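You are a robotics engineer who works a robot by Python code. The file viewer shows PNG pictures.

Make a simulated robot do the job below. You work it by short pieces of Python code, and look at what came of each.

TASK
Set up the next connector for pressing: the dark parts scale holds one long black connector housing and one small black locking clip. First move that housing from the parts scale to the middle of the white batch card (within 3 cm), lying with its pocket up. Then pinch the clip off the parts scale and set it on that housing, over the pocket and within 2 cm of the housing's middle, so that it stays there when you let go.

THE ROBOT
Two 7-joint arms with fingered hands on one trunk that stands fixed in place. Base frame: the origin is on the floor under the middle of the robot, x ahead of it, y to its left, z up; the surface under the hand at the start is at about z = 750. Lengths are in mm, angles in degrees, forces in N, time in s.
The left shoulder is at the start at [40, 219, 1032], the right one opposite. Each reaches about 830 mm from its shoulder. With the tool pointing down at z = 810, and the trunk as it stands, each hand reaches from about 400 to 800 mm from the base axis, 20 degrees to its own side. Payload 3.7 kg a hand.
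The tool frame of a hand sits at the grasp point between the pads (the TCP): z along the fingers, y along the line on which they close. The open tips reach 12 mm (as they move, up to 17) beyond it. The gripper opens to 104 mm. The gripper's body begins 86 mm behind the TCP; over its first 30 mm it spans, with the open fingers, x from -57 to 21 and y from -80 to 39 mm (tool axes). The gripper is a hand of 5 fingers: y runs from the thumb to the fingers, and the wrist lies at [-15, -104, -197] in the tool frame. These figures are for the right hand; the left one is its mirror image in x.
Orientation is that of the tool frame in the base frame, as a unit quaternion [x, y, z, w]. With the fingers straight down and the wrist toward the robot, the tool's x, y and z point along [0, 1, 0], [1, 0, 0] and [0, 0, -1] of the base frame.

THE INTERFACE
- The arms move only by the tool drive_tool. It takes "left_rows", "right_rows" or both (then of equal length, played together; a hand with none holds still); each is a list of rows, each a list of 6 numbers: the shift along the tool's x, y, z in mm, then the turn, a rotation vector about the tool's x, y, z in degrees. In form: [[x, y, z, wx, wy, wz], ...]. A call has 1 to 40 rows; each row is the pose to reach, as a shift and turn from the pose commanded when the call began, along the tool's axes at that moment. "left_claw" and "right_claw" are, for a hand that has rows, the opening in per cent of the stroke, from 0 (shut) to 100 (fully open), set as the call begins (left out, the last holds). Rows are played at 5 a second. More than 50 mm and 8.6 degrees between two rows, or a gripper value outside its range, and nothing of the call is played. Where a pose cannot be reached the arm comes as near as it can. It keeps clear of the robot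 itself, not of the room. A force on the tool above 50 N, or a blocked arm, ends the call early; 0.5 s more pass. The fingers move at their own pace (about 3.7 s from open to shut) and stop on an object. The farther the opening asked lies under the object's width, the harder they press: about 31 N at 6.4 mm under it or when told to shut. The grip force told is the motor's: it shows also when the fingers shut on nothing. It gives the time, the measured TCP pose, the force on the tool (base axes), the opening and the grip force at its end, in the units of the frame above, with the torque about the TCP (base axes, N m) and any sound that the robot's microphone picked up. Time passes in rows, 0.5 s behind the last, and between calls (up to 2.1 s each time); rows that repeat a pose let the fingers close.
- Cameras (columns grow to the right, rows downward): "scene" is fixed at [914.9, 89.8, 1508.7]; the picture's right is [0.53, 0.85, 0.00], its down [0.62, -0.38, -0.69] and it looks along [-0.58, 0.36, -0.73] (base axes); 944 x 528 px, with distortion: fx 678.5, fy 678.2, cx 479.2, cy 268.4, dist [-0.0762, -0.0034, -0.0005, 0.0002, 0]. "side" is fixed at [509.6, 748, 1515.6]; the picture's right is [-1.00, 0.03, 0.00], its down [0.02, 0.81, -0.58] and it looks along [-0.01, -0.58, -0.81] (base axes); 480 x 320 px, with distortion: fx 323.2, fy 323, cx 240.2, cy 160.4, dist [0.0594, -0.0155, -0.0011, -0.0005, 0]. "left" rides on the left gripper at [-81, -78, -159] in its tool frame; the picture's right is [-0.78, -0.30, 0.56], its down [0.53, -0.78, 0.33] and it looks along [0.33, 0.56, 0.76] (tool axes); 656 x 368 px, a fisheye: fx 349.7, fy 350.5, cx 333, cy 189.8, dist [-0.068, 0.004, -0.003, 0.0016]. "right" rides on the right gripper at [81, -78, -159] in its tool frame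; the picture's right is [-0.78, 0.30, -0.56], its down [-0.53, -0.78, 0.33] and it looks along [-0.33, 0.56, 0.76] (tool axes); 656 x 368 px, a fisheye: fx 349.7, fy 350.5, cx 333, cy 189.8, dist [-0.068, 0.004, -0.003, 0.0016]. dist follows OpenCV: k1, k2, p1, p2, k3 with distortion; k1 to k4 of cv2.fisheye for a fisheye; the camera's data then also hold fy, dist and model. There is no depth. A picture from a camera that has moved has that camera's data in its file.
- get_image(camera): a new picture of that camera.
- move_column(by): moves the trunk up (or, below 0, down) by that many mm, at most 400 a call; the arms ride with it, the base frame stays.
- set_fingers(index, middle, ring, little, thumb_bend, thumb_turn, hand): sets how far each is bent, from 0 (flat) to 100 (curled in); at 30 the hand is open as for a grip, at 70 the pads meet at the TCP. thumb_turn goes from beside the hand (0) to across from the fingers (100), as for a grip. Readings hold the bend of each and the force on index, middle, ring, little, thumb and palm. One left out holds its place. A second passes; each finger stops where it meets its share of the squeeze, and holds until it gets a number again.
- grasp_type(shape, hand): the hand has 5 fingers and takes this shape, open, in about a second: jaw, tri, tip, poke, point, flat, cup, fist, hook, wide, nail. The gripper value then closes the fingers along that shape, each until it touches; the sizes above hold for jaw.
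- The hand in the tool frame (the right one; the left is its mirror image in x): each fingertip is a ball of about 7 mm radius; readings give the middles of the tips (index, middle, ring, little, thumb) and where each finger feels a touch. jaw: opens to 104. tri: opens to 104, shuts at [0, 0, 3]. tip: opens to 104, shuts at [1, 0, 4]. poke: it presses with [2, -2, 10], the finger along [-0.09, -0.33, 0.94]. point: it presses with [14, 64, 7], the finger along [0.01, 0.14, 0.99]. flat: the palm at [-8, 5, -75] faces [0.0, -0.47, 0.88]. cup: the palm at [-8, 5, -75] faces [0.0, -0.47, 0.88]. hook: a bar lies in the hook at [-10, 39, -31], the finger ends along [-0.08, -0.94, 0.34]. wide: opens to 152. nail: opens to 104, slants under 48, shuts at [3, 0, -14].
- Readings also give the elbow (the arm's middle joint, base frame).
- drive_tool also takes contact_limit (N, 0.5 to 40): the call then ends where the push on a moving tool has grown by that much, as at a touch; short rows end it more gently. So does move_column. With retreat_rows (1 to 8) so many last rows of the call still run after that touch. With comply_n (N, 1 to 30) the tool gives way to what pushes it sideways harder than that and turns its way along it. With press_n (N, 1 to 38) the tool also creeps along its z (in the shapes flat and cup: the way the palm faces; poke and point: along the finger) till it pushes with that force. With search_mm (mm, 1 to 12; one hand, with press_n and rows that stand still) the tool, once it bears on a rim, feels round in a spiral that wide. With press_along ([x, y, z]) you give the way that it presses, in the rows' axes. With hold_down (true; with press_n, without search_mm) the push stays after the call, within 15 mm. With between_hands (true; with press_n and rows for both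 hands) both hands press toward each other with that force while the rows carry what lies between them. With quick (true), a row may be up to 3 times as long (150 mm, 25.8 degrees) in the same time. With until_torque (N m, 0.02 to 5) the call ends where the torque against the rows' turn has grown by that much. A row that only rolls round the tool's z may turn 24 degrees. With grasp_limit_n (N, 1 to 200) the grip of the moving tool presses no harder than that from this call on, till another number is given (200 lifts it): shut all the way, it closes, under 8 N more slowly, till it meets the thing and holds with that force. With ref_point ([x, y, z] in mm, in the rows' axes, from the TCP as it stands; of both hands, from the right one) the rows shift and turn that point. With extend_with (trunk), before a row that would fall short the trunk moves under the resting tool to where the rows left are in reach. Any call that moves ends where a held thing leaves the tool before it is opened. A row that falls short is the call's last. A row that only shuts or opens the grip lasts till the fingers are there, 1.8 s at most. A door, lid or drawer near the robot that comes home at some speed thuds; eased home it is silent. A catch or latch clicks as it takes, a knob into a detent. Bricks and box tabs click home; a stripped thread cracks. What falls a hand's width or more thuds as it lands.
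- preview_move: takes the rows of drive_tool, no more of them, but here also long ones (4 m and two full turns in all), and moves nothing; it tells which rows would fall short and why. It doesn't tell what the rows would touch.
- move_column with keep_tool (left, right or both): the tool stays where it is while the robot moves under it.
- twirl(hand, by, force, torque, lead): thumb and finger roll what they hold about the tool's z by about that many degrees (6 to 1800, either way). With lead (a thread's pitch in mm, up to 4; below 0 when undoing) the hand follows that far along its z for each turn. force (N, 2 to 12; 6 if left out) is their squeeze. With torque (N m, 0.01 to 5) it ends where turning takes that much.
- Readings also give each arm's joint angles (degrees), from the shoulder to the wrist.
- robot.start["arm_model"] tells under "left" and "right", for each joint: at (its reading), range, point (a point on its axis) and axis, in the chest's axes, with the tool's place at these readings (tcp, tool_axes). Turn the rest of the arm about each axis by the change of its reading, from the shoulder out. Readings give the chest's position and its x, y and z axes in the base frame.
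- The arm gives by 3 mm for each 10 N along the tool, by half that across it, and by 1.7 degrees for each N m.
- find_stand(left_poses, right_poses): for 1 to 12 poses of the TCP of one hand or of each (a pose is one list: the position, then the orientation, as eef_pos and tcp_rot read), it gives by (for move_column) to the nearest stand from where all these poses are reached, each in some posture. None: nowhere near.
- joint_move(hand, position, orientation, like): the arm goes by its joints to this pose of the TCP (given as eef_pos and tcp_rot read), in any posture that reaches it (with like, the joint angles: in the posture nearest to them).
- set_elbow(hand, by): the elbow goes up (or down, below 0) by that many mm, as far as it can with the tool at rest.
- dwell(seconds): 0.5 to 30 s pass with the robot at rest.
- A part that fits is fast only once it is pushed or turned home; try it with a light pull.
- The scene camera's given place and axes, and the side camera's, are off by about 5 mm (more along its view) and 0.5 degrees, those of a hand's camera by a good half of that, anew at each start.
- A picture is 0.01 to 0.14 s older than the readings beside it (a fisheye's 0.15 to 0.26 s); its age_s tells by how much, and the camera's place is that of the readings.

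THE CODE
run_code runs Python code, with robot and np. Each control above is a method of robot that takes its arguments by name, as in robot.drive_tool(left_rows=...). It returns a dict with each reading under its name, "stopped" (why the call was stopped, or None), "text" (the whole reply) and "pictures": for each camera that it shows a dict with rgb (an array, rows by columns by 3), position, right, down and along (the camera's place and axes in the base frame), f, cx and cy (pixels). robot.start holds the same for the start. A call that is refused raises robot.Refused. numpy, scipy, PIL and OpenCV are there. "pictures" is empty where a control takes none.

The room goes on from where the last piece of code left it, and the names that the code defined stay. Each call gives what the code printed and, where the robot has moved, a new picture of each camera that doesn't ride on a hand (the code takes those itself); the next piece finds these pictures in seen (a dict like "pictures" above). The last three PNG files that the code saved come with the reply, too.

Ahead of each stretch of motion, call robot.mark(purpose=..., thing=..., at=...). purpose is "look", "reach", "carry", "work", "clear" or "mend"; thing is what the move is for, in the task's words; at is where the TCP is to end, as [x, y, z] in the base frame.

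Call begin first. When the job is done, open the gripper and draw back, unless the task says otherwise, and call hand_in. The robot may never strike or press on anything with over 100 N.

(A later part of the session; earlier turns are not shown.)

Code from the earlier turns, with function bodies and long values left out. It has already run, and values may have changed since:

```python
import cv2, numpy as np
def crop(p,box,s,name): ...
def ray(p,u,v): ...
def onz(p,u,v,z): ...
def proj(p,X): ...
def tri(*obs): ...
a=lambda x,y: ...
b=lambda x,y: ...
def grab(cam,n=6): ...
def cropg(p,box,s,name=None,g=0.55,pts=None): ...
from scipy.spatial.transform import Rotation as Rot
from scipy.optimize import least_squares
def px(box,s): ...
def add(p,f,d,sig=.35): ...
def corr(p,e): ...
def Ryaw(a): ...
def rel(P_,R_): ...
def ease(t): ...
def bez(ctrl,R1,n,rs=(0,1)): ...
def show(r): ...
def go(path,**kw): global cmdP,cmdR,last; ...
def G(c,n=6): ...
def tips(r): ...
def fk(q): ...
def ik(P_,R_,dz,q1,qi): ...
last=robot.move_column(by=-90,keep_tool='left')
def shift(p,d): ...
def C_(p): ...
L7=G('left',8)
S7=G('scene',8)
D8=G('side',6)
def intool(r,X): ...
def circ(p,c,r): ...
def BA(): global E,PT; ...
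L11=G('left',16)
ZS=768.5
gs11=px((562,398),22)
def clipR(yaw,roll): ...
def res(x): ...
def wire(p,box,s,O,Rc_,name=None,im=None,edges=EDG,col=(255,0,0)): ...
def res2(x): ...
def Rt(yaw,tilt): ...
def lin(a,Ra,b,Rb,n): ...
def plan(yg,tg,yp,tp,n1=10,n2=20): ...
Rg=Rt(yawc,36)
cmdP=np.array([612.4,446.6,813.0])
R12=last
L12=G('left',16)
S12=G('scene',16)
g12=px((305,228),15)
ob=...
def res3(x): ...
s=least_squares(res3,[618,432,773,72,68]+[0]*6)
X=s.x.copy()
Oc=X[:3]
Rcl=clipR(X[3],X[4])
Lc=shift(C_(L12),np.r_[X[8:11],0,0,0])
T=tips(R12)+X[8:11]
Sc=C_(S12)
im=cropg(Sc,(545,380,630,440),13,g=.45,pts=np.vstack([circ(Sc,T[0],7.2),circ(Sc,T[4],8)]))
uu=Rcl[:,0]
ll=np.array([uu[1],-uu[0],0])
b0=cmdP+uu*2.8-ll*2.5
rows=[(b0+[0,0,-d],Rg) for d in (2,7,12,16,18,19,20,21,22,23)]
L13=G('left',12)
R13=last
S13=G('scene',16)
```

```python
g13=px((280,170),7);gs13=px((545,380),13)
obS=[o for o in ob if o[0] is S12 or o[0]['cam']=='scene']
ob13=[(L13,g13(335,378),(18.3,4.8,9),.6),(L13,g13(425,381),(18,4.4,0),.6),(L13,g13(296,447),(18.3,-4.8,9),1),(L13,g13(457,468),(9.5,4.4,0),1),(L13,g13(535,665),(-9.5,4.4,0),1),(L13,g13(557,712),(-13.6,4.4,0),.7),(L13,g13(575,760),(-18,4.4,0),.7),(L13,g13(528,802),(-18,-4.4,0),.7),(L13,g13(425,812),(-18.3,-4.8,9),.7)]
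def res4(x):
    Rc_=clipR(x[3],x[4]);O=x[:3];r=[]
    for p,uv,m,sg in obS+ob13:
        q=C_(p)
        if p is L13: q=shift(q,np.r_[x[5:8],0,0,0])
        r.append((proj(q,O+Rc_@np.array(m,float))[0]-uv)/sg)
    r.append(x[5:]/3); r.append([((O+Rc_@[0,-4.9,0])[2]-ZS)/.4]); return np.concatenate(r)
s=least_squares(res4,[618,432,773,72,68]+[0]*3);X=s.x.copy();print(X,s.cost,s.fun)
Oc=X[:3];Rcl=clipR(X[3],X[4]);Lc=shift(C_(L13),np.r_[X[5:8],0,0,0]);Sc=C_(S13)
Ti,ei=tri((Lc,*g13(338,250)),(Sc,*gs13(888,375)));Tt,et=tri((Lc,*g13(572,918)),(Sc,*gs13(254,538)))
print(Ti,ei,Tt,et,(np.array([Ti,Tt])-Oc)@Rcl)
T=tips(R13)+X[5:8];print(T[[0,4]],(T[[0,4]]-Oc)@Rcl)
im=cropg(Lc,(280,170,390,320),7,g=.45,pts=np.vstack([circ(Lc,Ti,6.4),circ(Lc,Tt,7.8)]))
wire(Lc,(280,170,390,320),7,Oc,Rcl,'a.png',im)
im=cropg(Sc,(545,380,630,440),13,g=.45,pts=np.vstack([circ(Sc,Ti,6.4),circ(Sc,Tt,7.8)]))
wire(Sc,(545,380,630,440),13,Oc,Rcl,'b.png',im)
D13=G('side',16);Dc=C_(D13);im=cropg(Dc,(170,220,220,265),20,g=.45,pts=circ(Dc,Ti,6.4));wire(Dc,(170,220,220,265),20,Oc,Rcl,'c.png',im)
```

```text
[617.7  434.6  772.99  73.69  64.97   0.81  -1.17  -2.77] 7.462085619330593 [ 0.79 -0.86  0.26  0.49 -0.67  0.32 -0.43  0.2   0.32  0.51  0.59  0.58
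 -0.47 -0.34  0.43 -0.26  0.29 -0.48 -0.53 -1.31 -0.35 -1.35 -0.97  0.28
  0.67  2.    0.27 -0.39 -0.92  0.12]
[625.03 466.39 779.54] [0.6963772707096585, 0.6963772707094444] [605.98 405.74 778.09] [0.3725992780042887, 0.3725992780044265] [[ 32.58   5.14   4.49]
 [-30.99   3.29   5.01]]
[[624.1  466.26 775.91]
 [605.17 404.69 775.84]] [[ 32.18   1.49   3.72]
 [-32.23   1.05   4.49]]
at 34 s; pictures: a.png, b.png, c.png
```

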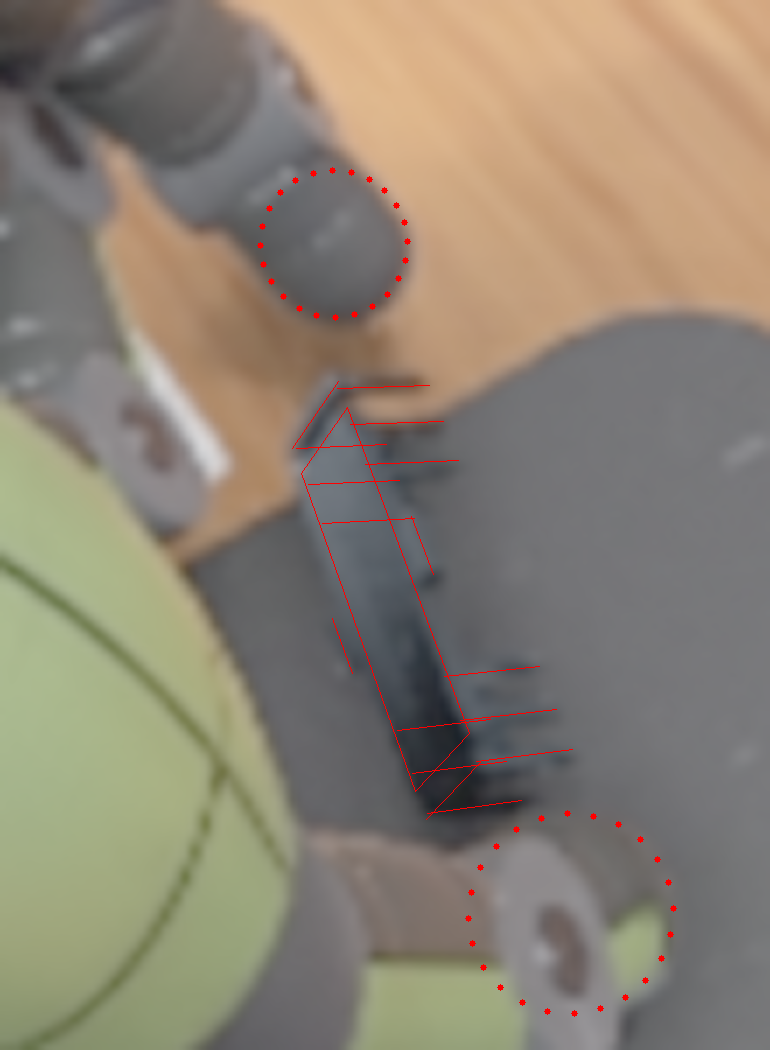

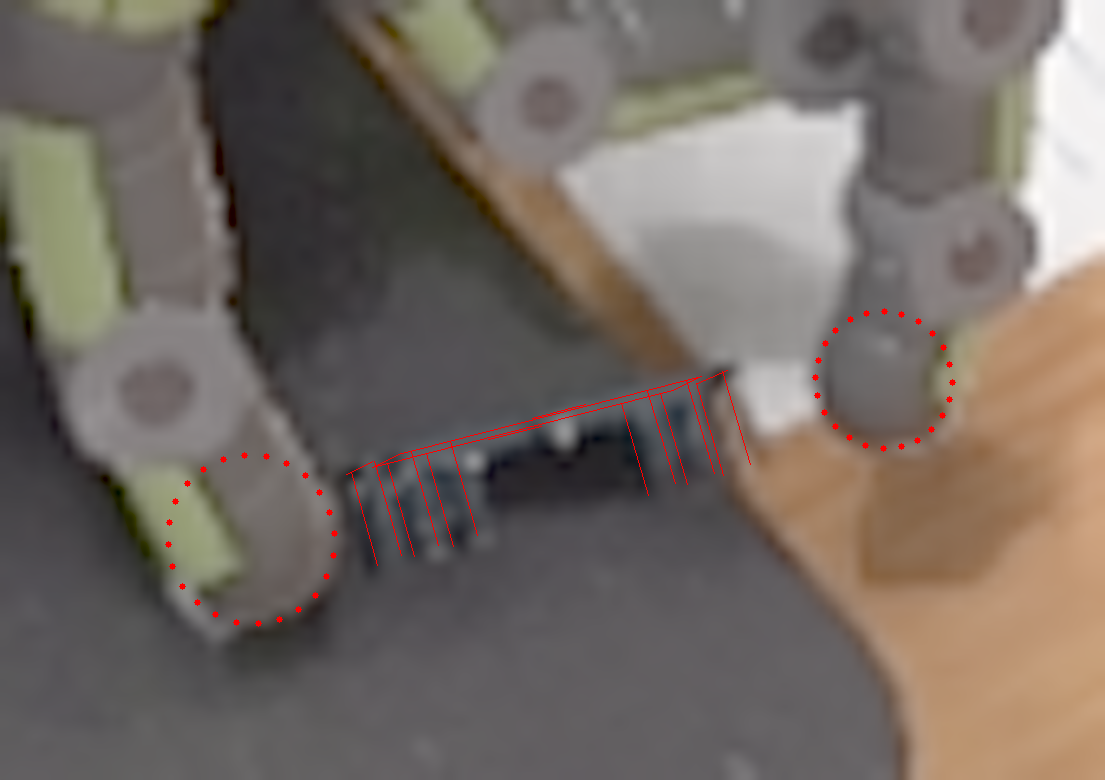

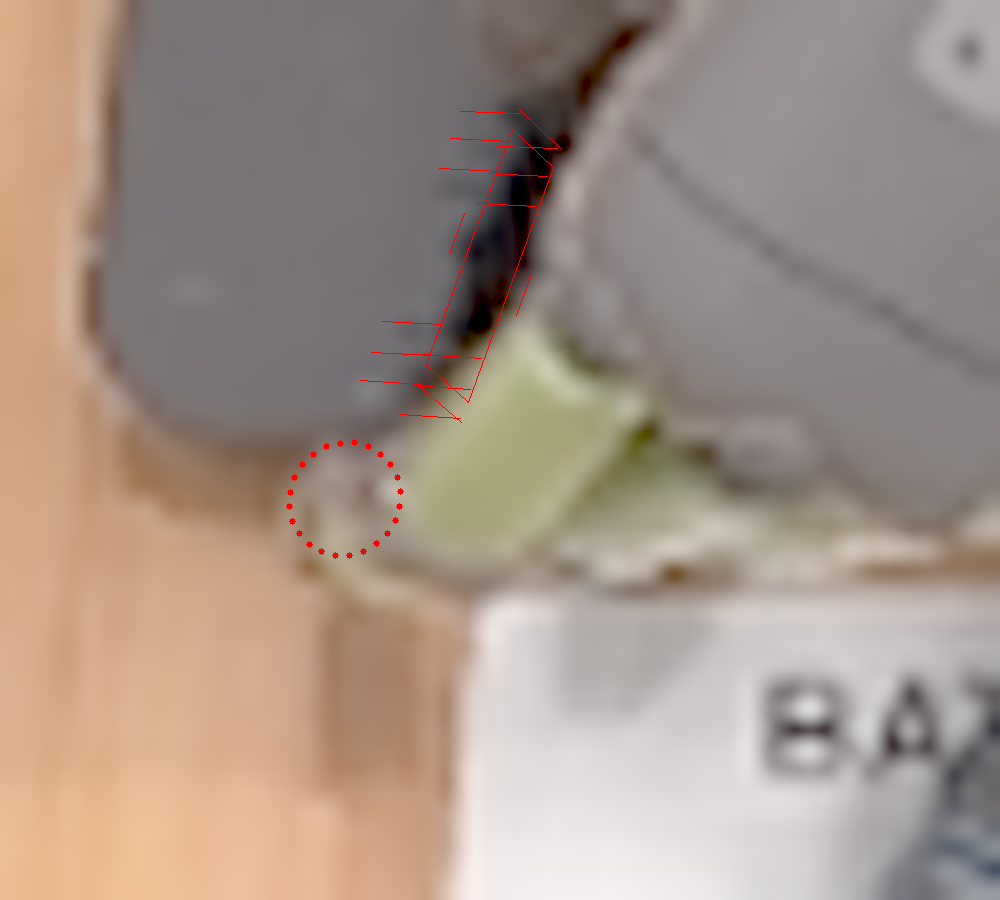

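```python
cmdP=np.array([b0[0],b0[1],781.0]);cmdR=Rg
uu=Rcl[:,0];ll=np.array([uu[1],-uu[0],0])
piv=cmdP+Rg@np.array([0,-25,3.1])
Rd=Rot.from_rotvec(-ll*np.radians(3.0)).as_matrix()
p1=piv+Rd@(cmdP-piv)-ll*0.7-uu*0.7;Rg2=Rd@Rg
print('index before/after',cmdP+Rg@[0,24,4.2],p1+Rg2@[0,24,4.2])
assert (p1+Rg2@[0,24,4.2])[2]<(cmdP+Rg@[0,24,4.2])[2]
go([(p1,Rg2)]*8,left_claw=0,grasp_limit_n=2.5)
L14=G('left',12);R14=last;S14=G('scene',16)
cropg(L14,(280,170,390,320),7,'a.png',g=.45)
cropg(S14,(545,380,630,445),13,'b.png',g=.45)
```

```text
index before/after [621.2  459.48 778.01] [620.31 458.94 775.45]
t 35.8 stopped None
  eef_pos [612.8, 437.0, 779.4]
  tcp_rot [0.137, 0.94, -0.061, 0.305]
  force [0.5, 0.5, 0.0]
  grip_width 35.2
  grasp_force 2.2
  finger forces [2.2, 0.1, 0.0, 0.0, 2.3, 0.0]
  fingertips [[0.2, 26.0, 3.4], [9.2, -4.1, -51.7], [25.4, -7.2, -58.6], [36.7, -7.7, -65.0], [0.9, -25.3, 2.7]]
  bend [56.0, 96.0, 98.0, 98.0, 57.0, 100.0]
  joint angles [-47.1, 131.9, 22.1, 93.5, 59.0, -44.2, 146.3]
  left_touch [[0.2, 19.0, 3.9], None, None, None, [-0.5, -18.7, 2.8]]
at 36 s; pictures: scene, side, a.png, b.png
```

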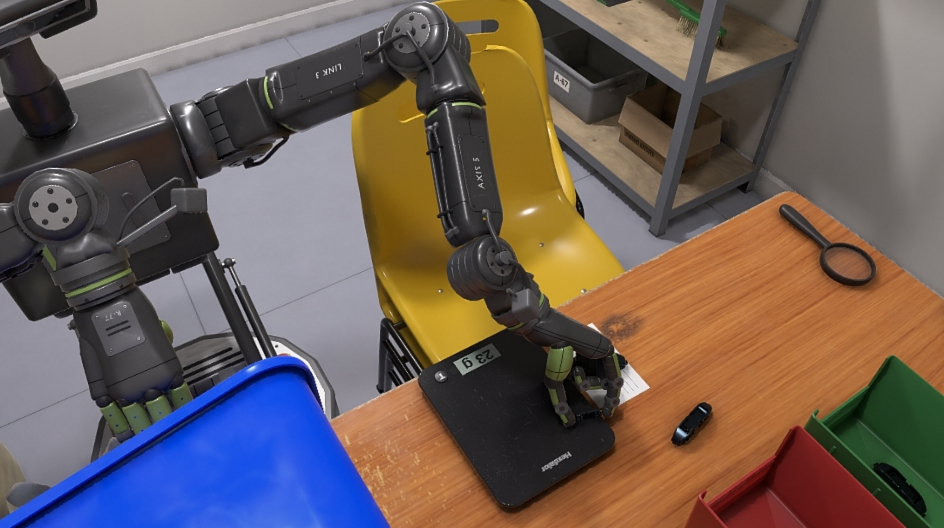

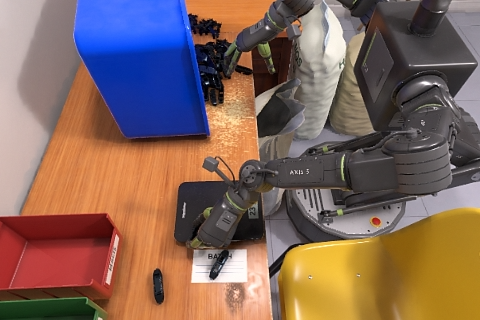

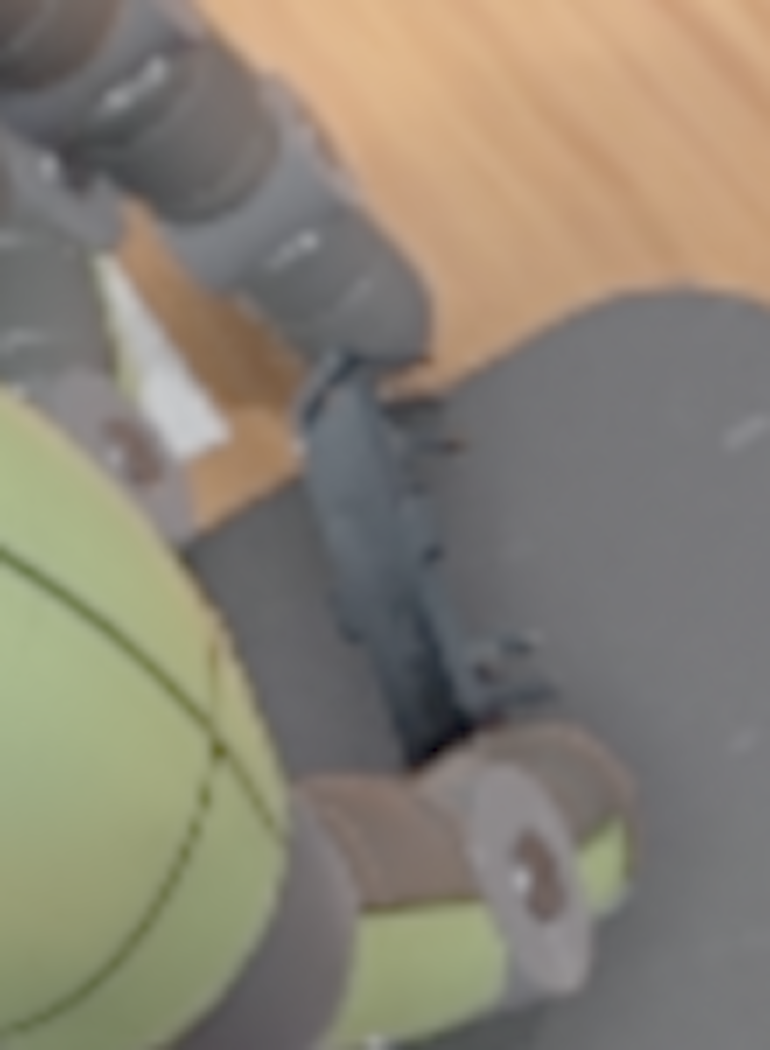

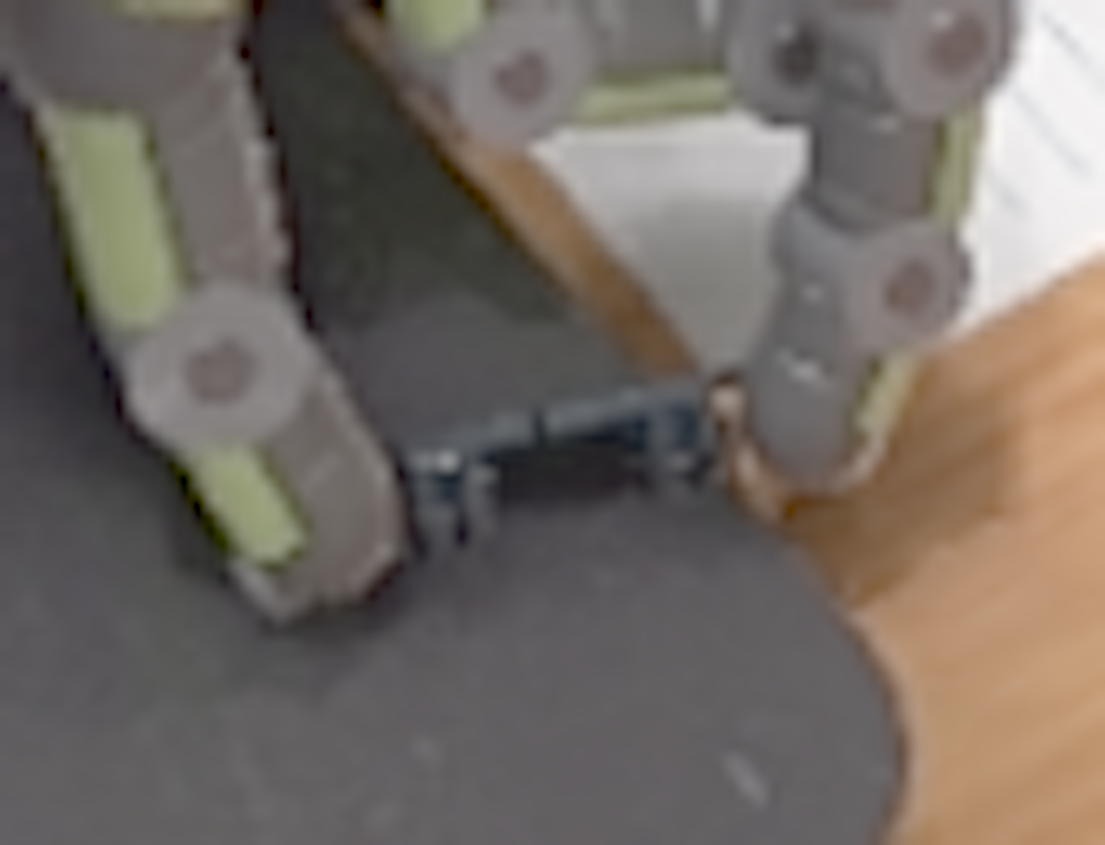

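```python
robot.mark(purpose='carry',thing='locking clip',at=[551,507,782])
go(bez([cmdP+[0,0,14]],cmdR,4))
L15=G('left',12);R15=last;S15=G('scene',16)
cropg(L15,(280,170,390,320),7,'a.png',g=.45)
cropg(S15,(545,340,640,445),10,'b.png',g=.45)
```

```text
t 36.9 stopped None
  eef_pos [611.3, 437.5, 794.0]
  tcp_rot [0.136, 0.941, -0.061, 0.304]
  force [-0.2, -0.5, -0.5]
  grip_width 35.0
  grasp_force 1.9
  finger forces [2.2, 0.0, 0.0, 0.1, 2.2, 0.1]
  fingertips [[0.2, 26.0, 3.4], [9.2, -4.1, -51.7], [25.5, -6.0, -59.9], [36.7, -7.7, -65.0], [0.9, -25.3, 2.7]]
  bend [56.0, 96.0, 98.0, 99.0, 57.0, 100.0]
  joint angles [-45.2, 131.9, 22.1, 93.5, 61.2, -44.8, 143.9]
  left_touch [[0.3, 19.0, 4.3], None, None, None, [0.2, -18.5, 3.0]]
at 37 s; pictures: scene, side, a.png, b.png
```

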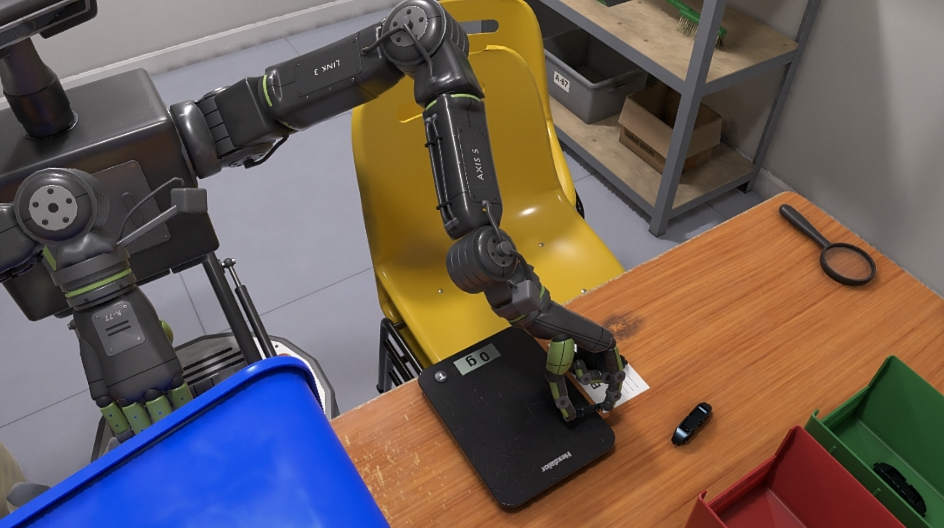

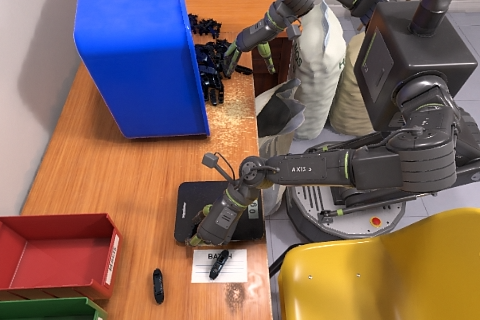

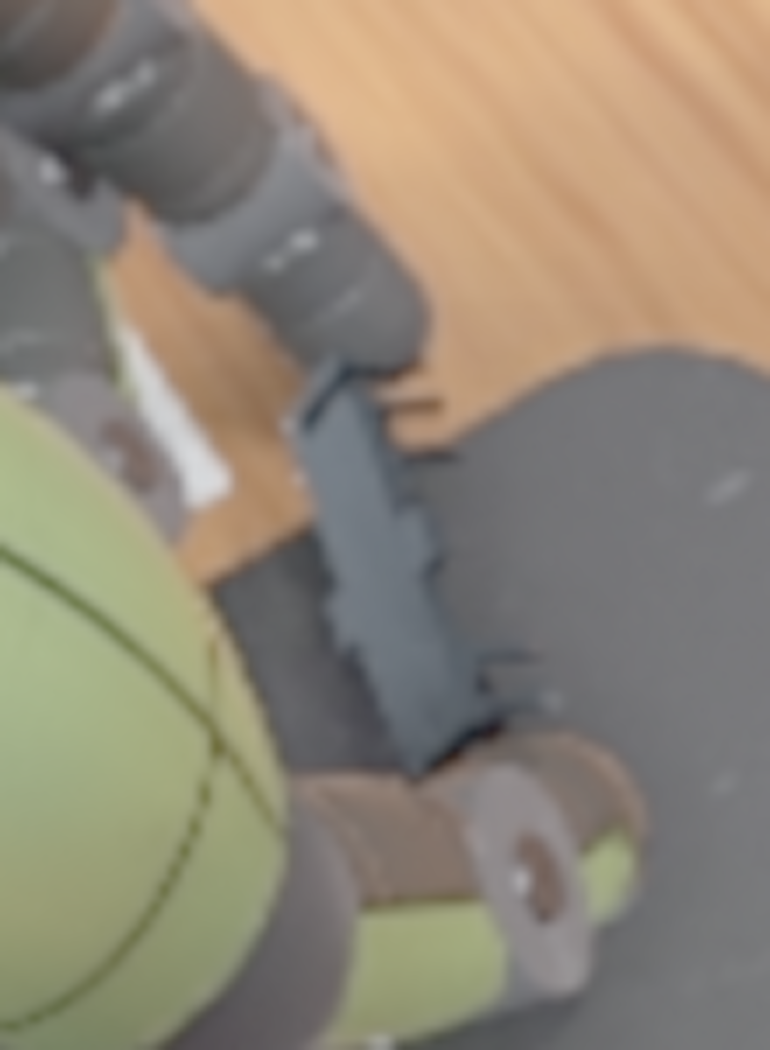

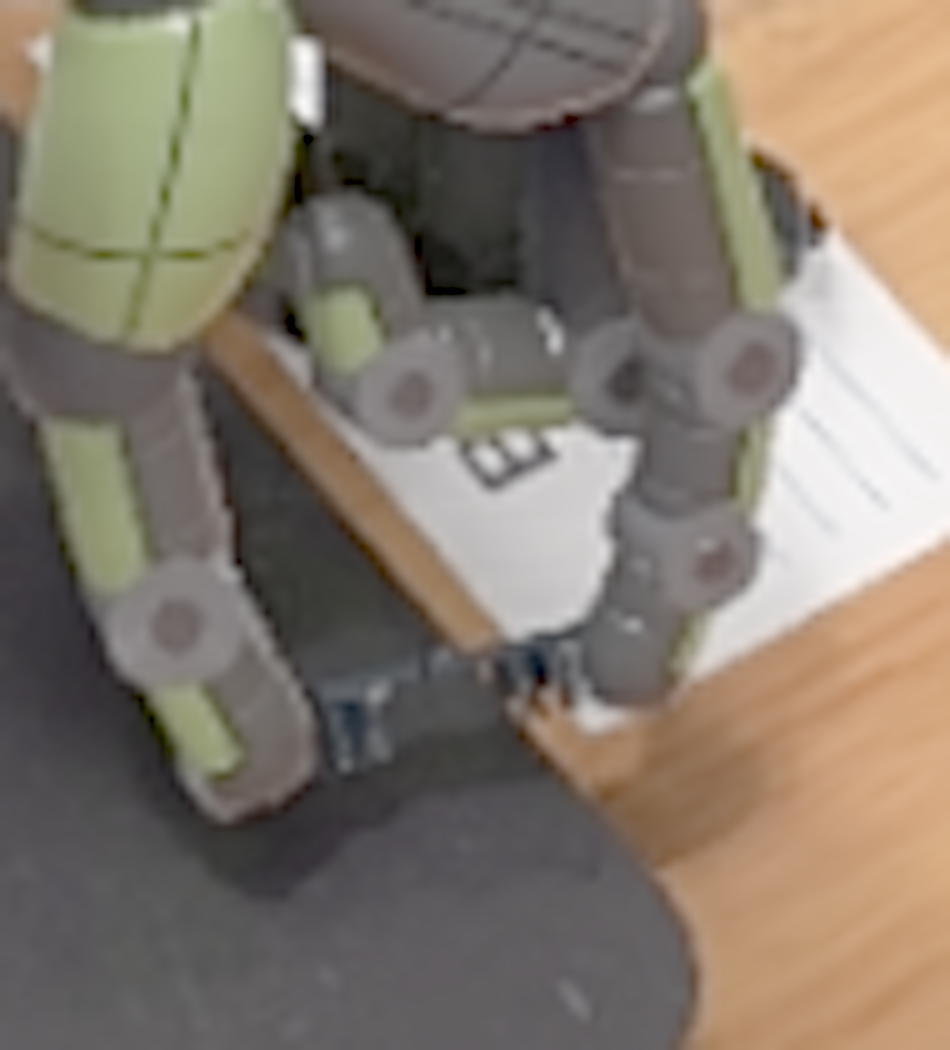

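```python
def toolcam(p,r):
    q=dict(corr(p,E['left']));R_=Rot.from_quat(r['left_tcp_rot']).as_matrix()
    q['position']=R_.T@(q['position']-np.array(r['left_eef_pos']))
    for k in('right','down','along'):q[k]=R_.T@q[k]
    return q
Lt=toolcam(L15,R15);print(Lt['position'])
cropg(L15,(310,212,370,288),14,'a.png',g=.5)
g7=px((330,225),11);gs7=px((565,330),14)
ZC=750.8
print('pocket end L7',[onz(C_(L7),*g7(*u),ZC+18.2) for u in [(775,165),(862,365),(195,510)]])
print('pocket end S7',[onz(C_(S7),*gs7(*u),ZC+18.2) for u in [(243,343),(247,445)]])
print('notch',[onz(C_(L7),*g7(*u),ZC+z) for u in [(495,297),(410,348)] for z in (20,22)])
print('tabs',onz(C_(S7),*gs7(72,472),ZC+5),onz(C_(S7),*gs7(878,465),ZC+5),tri((C_(S7),*gs7(72,472)),(C_(L7),*g7(1095,175))))
cropg(S7,(565,345,635,380),18,'b.png',g=.45)
cropg(D8,(198,240,240,290),18,'c.png',g=.45)
```

```text
[ -81.01  -81.78 -162.57]
pocket end L7 [array([544.55, 484.13, 769.  ]), array([532.5 , 491.21, 769.  ]), array([566.35, 522.7 , 769.  ])]
pocket end S7 [array([533.07, 491.47, 769.  ]), array([542.7 , 484.46, 769.  ])]
notch [array([555.21, 500.12, 770.8 ]), array([554.09, 499.89, 772.8 ]), array([558.39, 505.77, 770.8 ]), array([557.23, 505.48, 772.8 ])]
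tabs [529.54 475.31 755.8 ] [570.52 541.58 755.8 ] (array([530.69, 474.4 , 757.9 ]), [0.17201100495219446, 0.1720110049521452])
at 37 s; pictures: a.png, b.png, c.png
```

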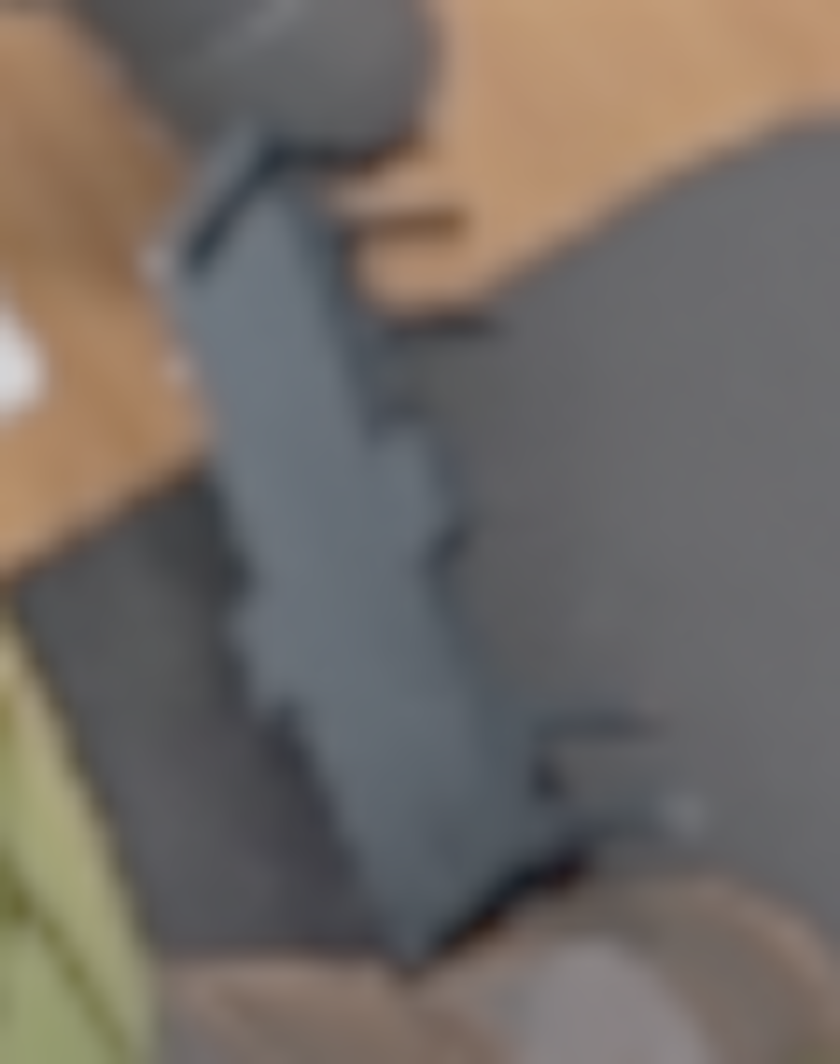

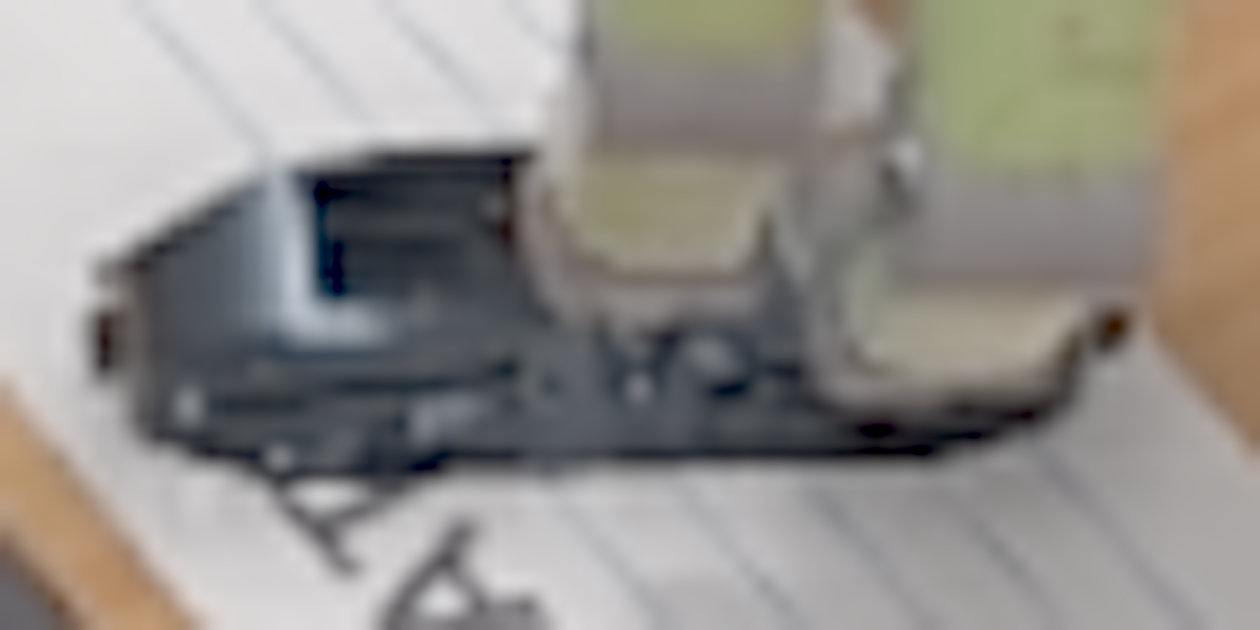

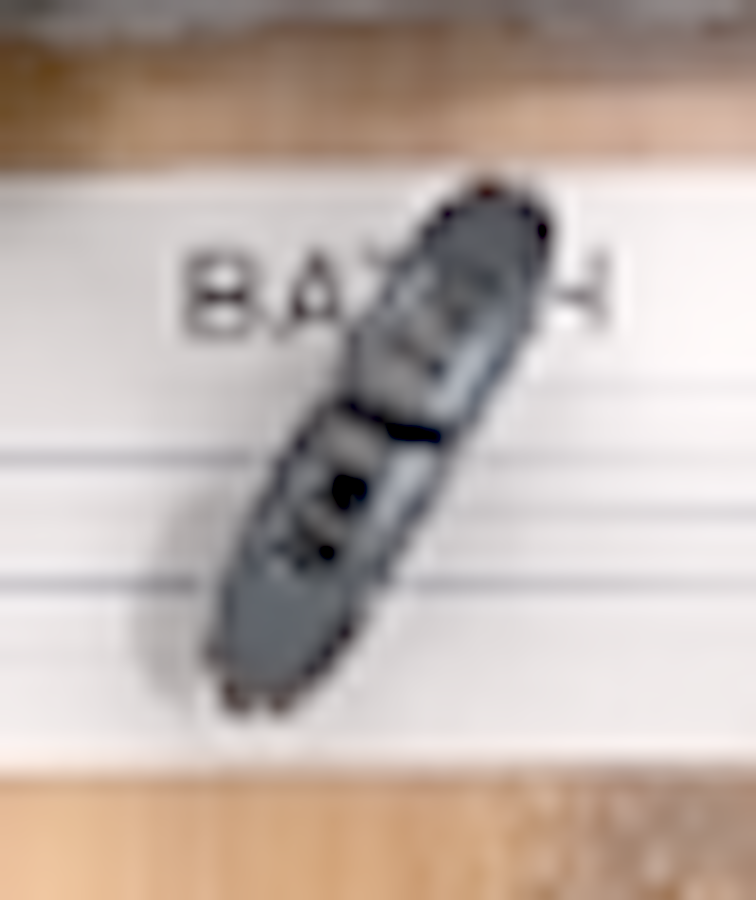

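```python
g15=px((310,212),14)
ob15=[(g15(250,130),(18.3,4.8,9),.7),(g15(165,245),(18.3,-4.8,9),.7),(g15(418,140),(18,4.4,0),.7),(g15(465,218),(13.6,4.4,0),.7),(g15(500,322),(9.5,4.4,0),.7),(g15(655,722),(-9.5,4.4,0),.7),(g15(700,812),(-13.6,4.4,0),.7),(g15(400,425),(2.3,8,9),.7),(g15(440,515),(-2.3,8,9),.7),(g15(228,618),(2.3,-8,9),.7),(g15(262,715),(-2.3,-8,9),.7),(g15(400,975),(-15.4,-5,9),1),(g15(530,850),(-15.4,5,9),1)]
Rin0=Rg2.T@clipR(73.7,66)
def fit_in(Lt,obs):
    def rs(x):
        Rr=Rot.from_rotvec(np.radians(x[3:])).as_matrix()@Rin0
        r=[(proj(Lt,x[:3]+Rr@np.array(m,float))[0]-uv)/sg for uv,m,sg in obs]
        r.append([Rr[0,0]/.03,(Rr[2,0]-.025)/.03])
        c=x[:3]+Rr@[0,1.5,5];r.append((c-[0,0,3.5])/1.5)
        return np.concatenate(r)
    s=least_squares(rs,[0,0,5,0,0,0]);print(s.x,s.cost,np.sqrt(np.diag(np.linalg.inv(s.jac.T@s.jac))))
    return s.x[:3],Rot.from_rotvec(np.radians(s.x[3:])).as_matrix()@Rin0
Oin,Rin=fit_in(Lt,ob15);print(Rin,Rin.T@(np.array([0,0,3.5])-Oin),'world',Rg2@Rin)
wire(Lt,(310,212,370,288),14,Oin,Rin,'a.png')
HC=np.array([550.4,507.4]);yawh=59.3
Rp=clipR(yawh,0)@Rin.T;print(Rp,np.linalg.det(Rp))
Ph=np.array([*HC,ZC+22+7])-Rp@Oin;print(Ph)
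path=bez([cmdP+[0,0,22],Ph+[0,0,35],Ph],Rp,17,rs=(0,.9))
for p,_ in path[::2]:print(p)
print(robot.preview_move(left_rows=[rel(*q) for q in path+[(Ph-[0,0,12],Rp)]])['text'])
```

```text
[-1.35 -0.38  6.15  0.87  3.21 -0.26] 12.189388270254243 [0.53 0.55 1.02 0.91 1.35 0.59]
[[-0.   -0.89  0.45]
 [ 1.   -0.01 -0.02]
 [-0.02 -0.45 -0.89]] [ 0.45 -0.02  2.97] world [[ 0.29  0.44 -0.85]
 [ 0.96 -0.12  0.26]
 [-0.01  0.89  0.46]]
[[-0.77  0.5  -0.4 ]
 [ 0.45  0.87  0.21]
 [ 0.45 -0.02 -0.89]] 0.9999999999999996
[552.01 507.06 785.89]
[610.8  436.92 794.34]
[609.69 438.25 798.77]
[604.21 444.79 805.05]
[592.7  458.51 810.01]
[577.54 476.61 810.91]
[563.67 493.15 806.6 ]
[555.15 503.32 798.3 ]
[552.26 506.76 789.74]
[552.01 507.06 785.89]
every row is in reach
left fingertips at the last pose, as now bent (base frame): [[563.0, 530.0, 770.0], [564.0, 497.0, 824.0], [554.0, 501.0, 839.0], [547.0, 503.0, 848.0], [539.0, 486.0, 771.0]]
at 37 s; pictures: scene, side, a.png
```

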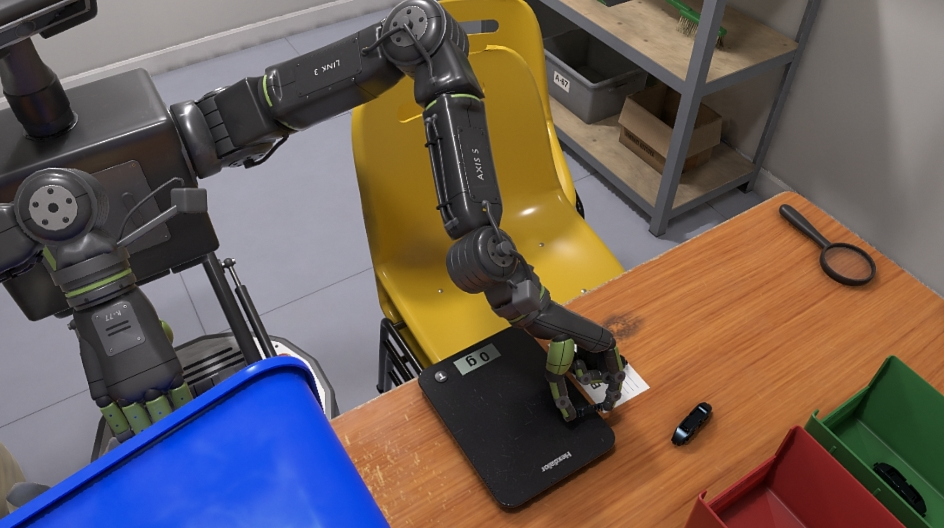

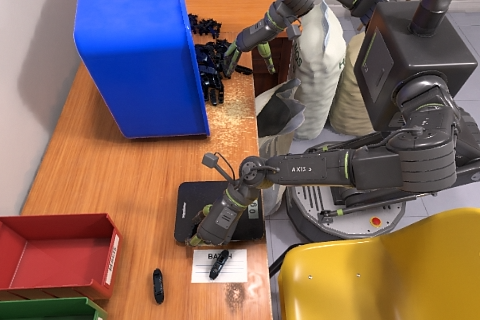

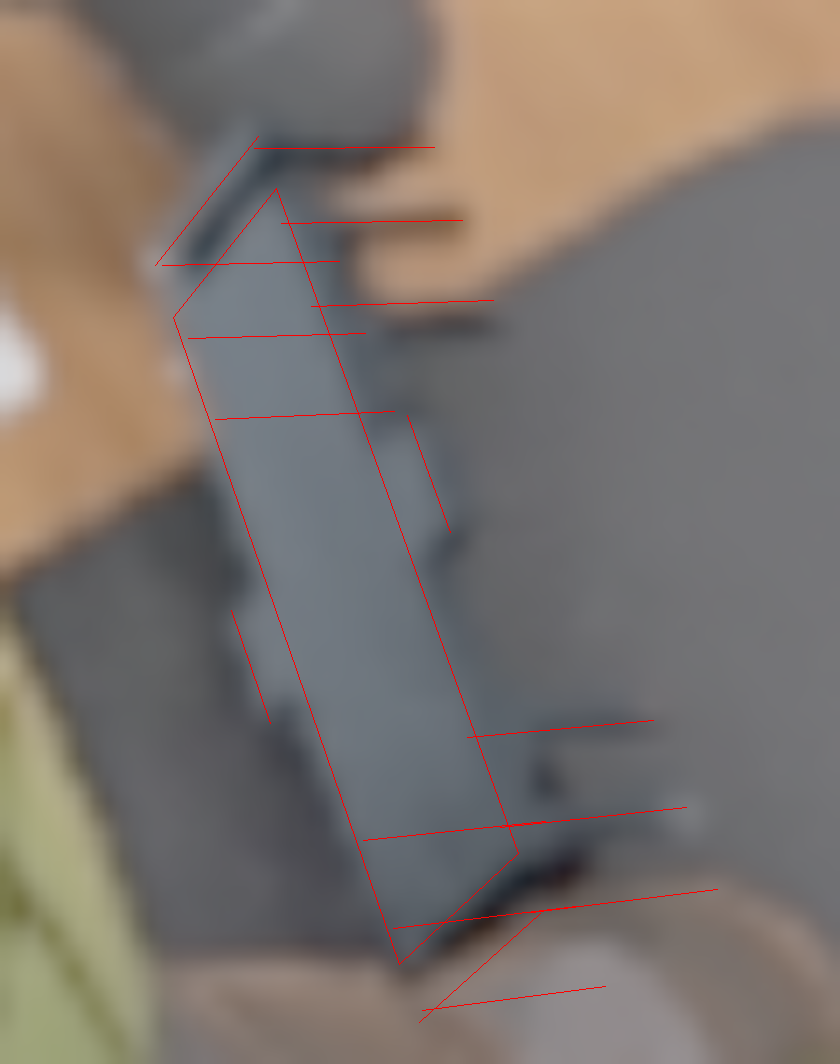

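```python
Ph=Ph+[0,0,1.5]
go(bez([cmdP+[0,0,22],Ph+[0,0,35],Ph],Rp,17,rs=(0,.9)))
print(Ph,Rot.from_matrix(Rp).as_quat().round(3).tolist())
L16=G('left',12);R16=last;S16=G('scene',16);D16=G('side',16)
cropg(L16,(280,170,420,340),6,'a.png',g=.55)
cropg(S16,(560,330,640,395),14,'b.png',g=.55)
cropg(D16,(195,235,245,290),18,'c.png',g=.55)
```

```text
t 40.8 stopped None
  eef_pos [552.2, 505.9, 788.0]
  tcp_rot [0.253, 0.939, 0.05, -0.226]
  force [0.0, -0.2, 0.1]
  grip_width 35.0
  grasp_force 3.0
  finger forces [2.2, 0.0, 0.0, 0.0, 2.2, 0.1]
  fingertips [[0.2, 26.0, 3.4], [9.2, -4.1, -51.7], [25.5, -6.0, -59.9], [36.7, -7.7, -65.0], [0.9, -25.3, 2.7]]
  bend [56.0, 96.0, 98.0, 99.0, 57.0, 100.0]
  joint angles [-61.2, 146.0, 30.4, 59.0, 90.4, -80.2, 66.7]
  left_touch [[-0.5, 19.0, 4.3], None, None, None, [-0.5, -19.3, 3.2]]
[552.01 507.06 787.39] [0.253, 0.939, 0.05, -0.226]
at 41 s; pictures: scene, side, a.png, b.png, c.png
```

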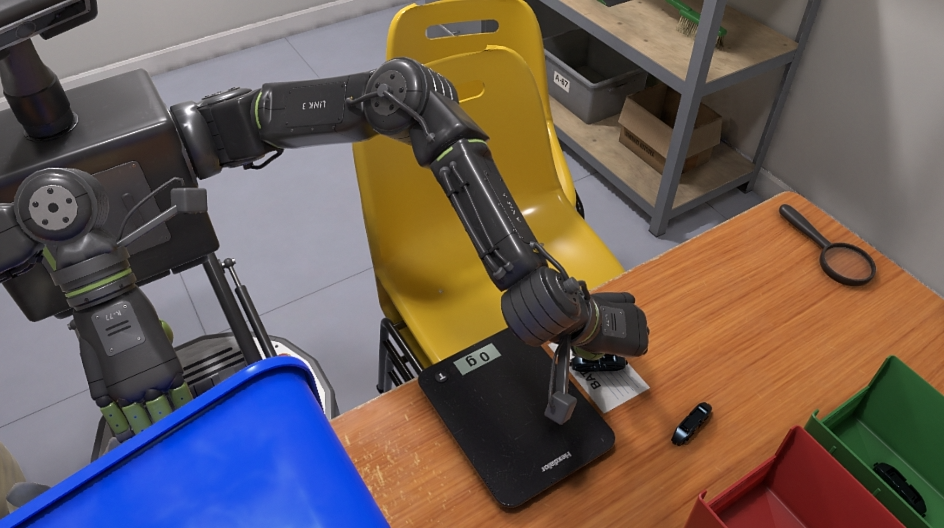

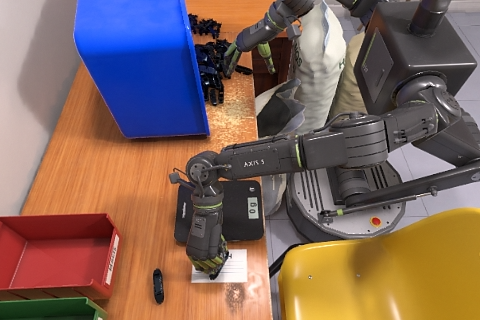

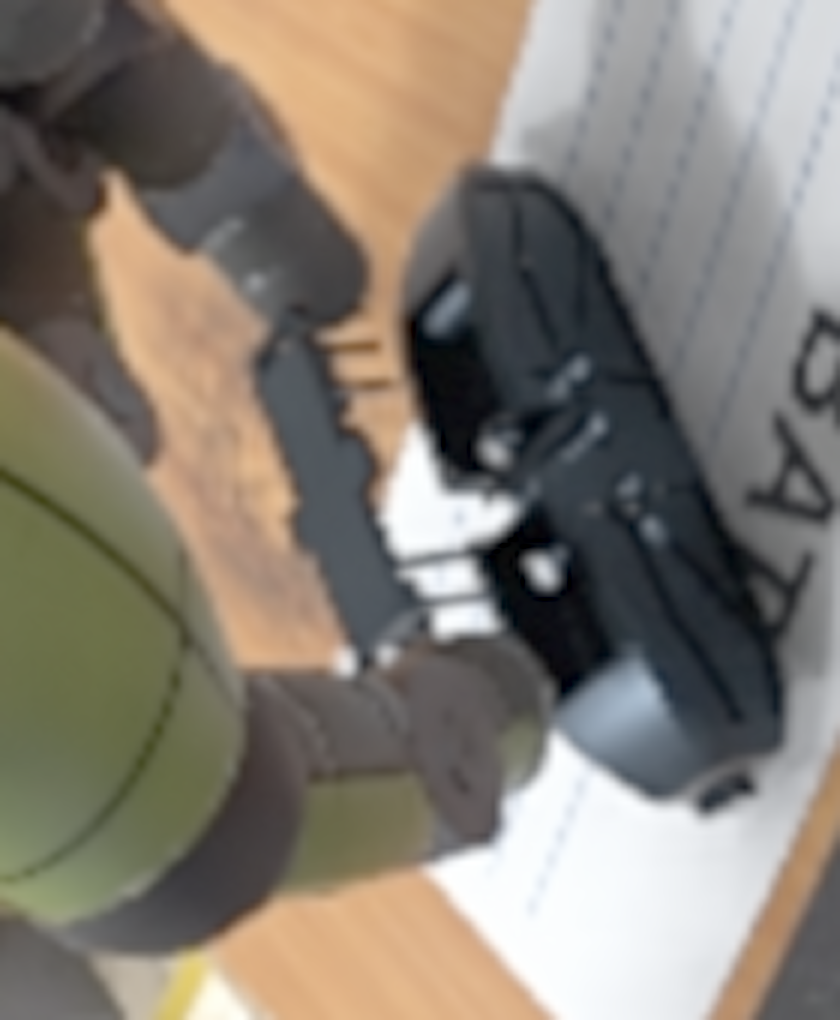

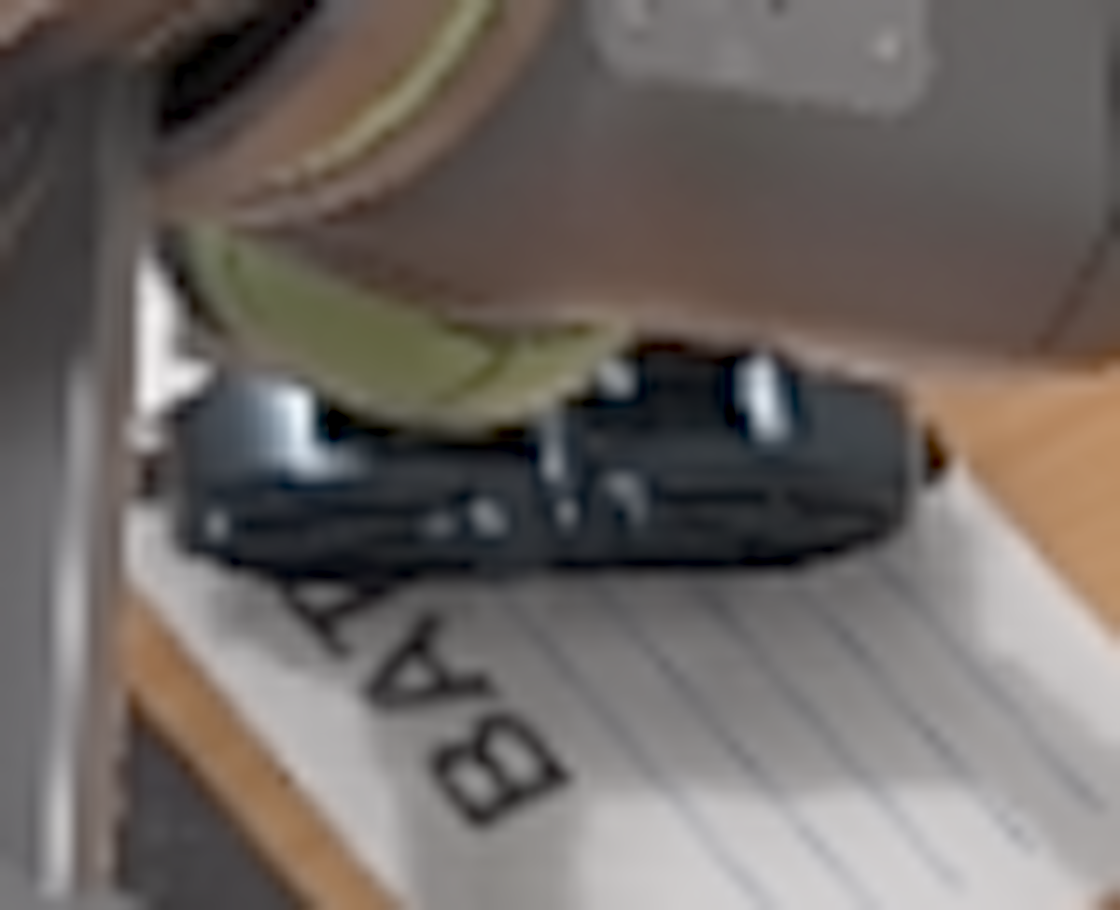

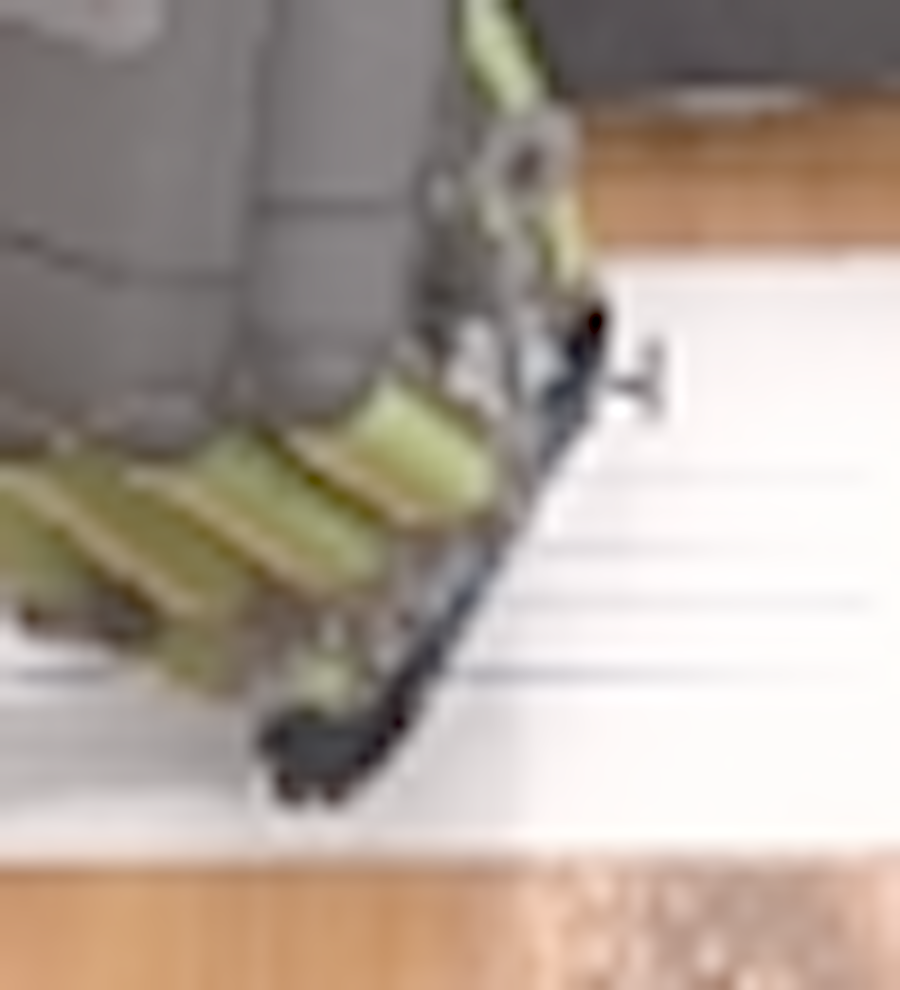

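```python
HE=[((-22.7,-6,18.2),(-22.7,6,18.2)),((22.7,-6,18.2),(22.7,6,18.2))]+[((s*22.7,w,18.2),(s*3.2,w,21.5)) for s in(-1,1) for w in(-6,6)]+[((s*39,-2.5,7),(s*39,2.5,7)) for s in(-1,1)]+[((-22,8.8,0),(22,8.8,0))]
Oh=np.array([*HC,ZC]);Rhh=clipR(yawh,0)
def pose(r): return np.array(r['left_eef_pos']),Rot.from_quat(r['left_tcp_rot']).as_matrix()
Pm,Rm=pose(R16);Lc=C_(L16);box=(310,185,420,315)
im=cropg(Lc,box,9,g=.45,pts=[PT['c3']]);im=wire(Lc,box,9,Oh,Rhh,None,im,HE,(0,255,0));wire(Lc,box,9,Pm+Rm@Oin,Rm@Rin,'a.png',im)
cropg(Lc,box,9,'b.png',g=.4)
cropg(Lc,(0,0,656,368),2,'c.png',g=.8,pts=[PT['c%d'%i] for i in (1,2,3,4)])
```

```text
at 41 s; pictures: a.png, b.png, c.png
```

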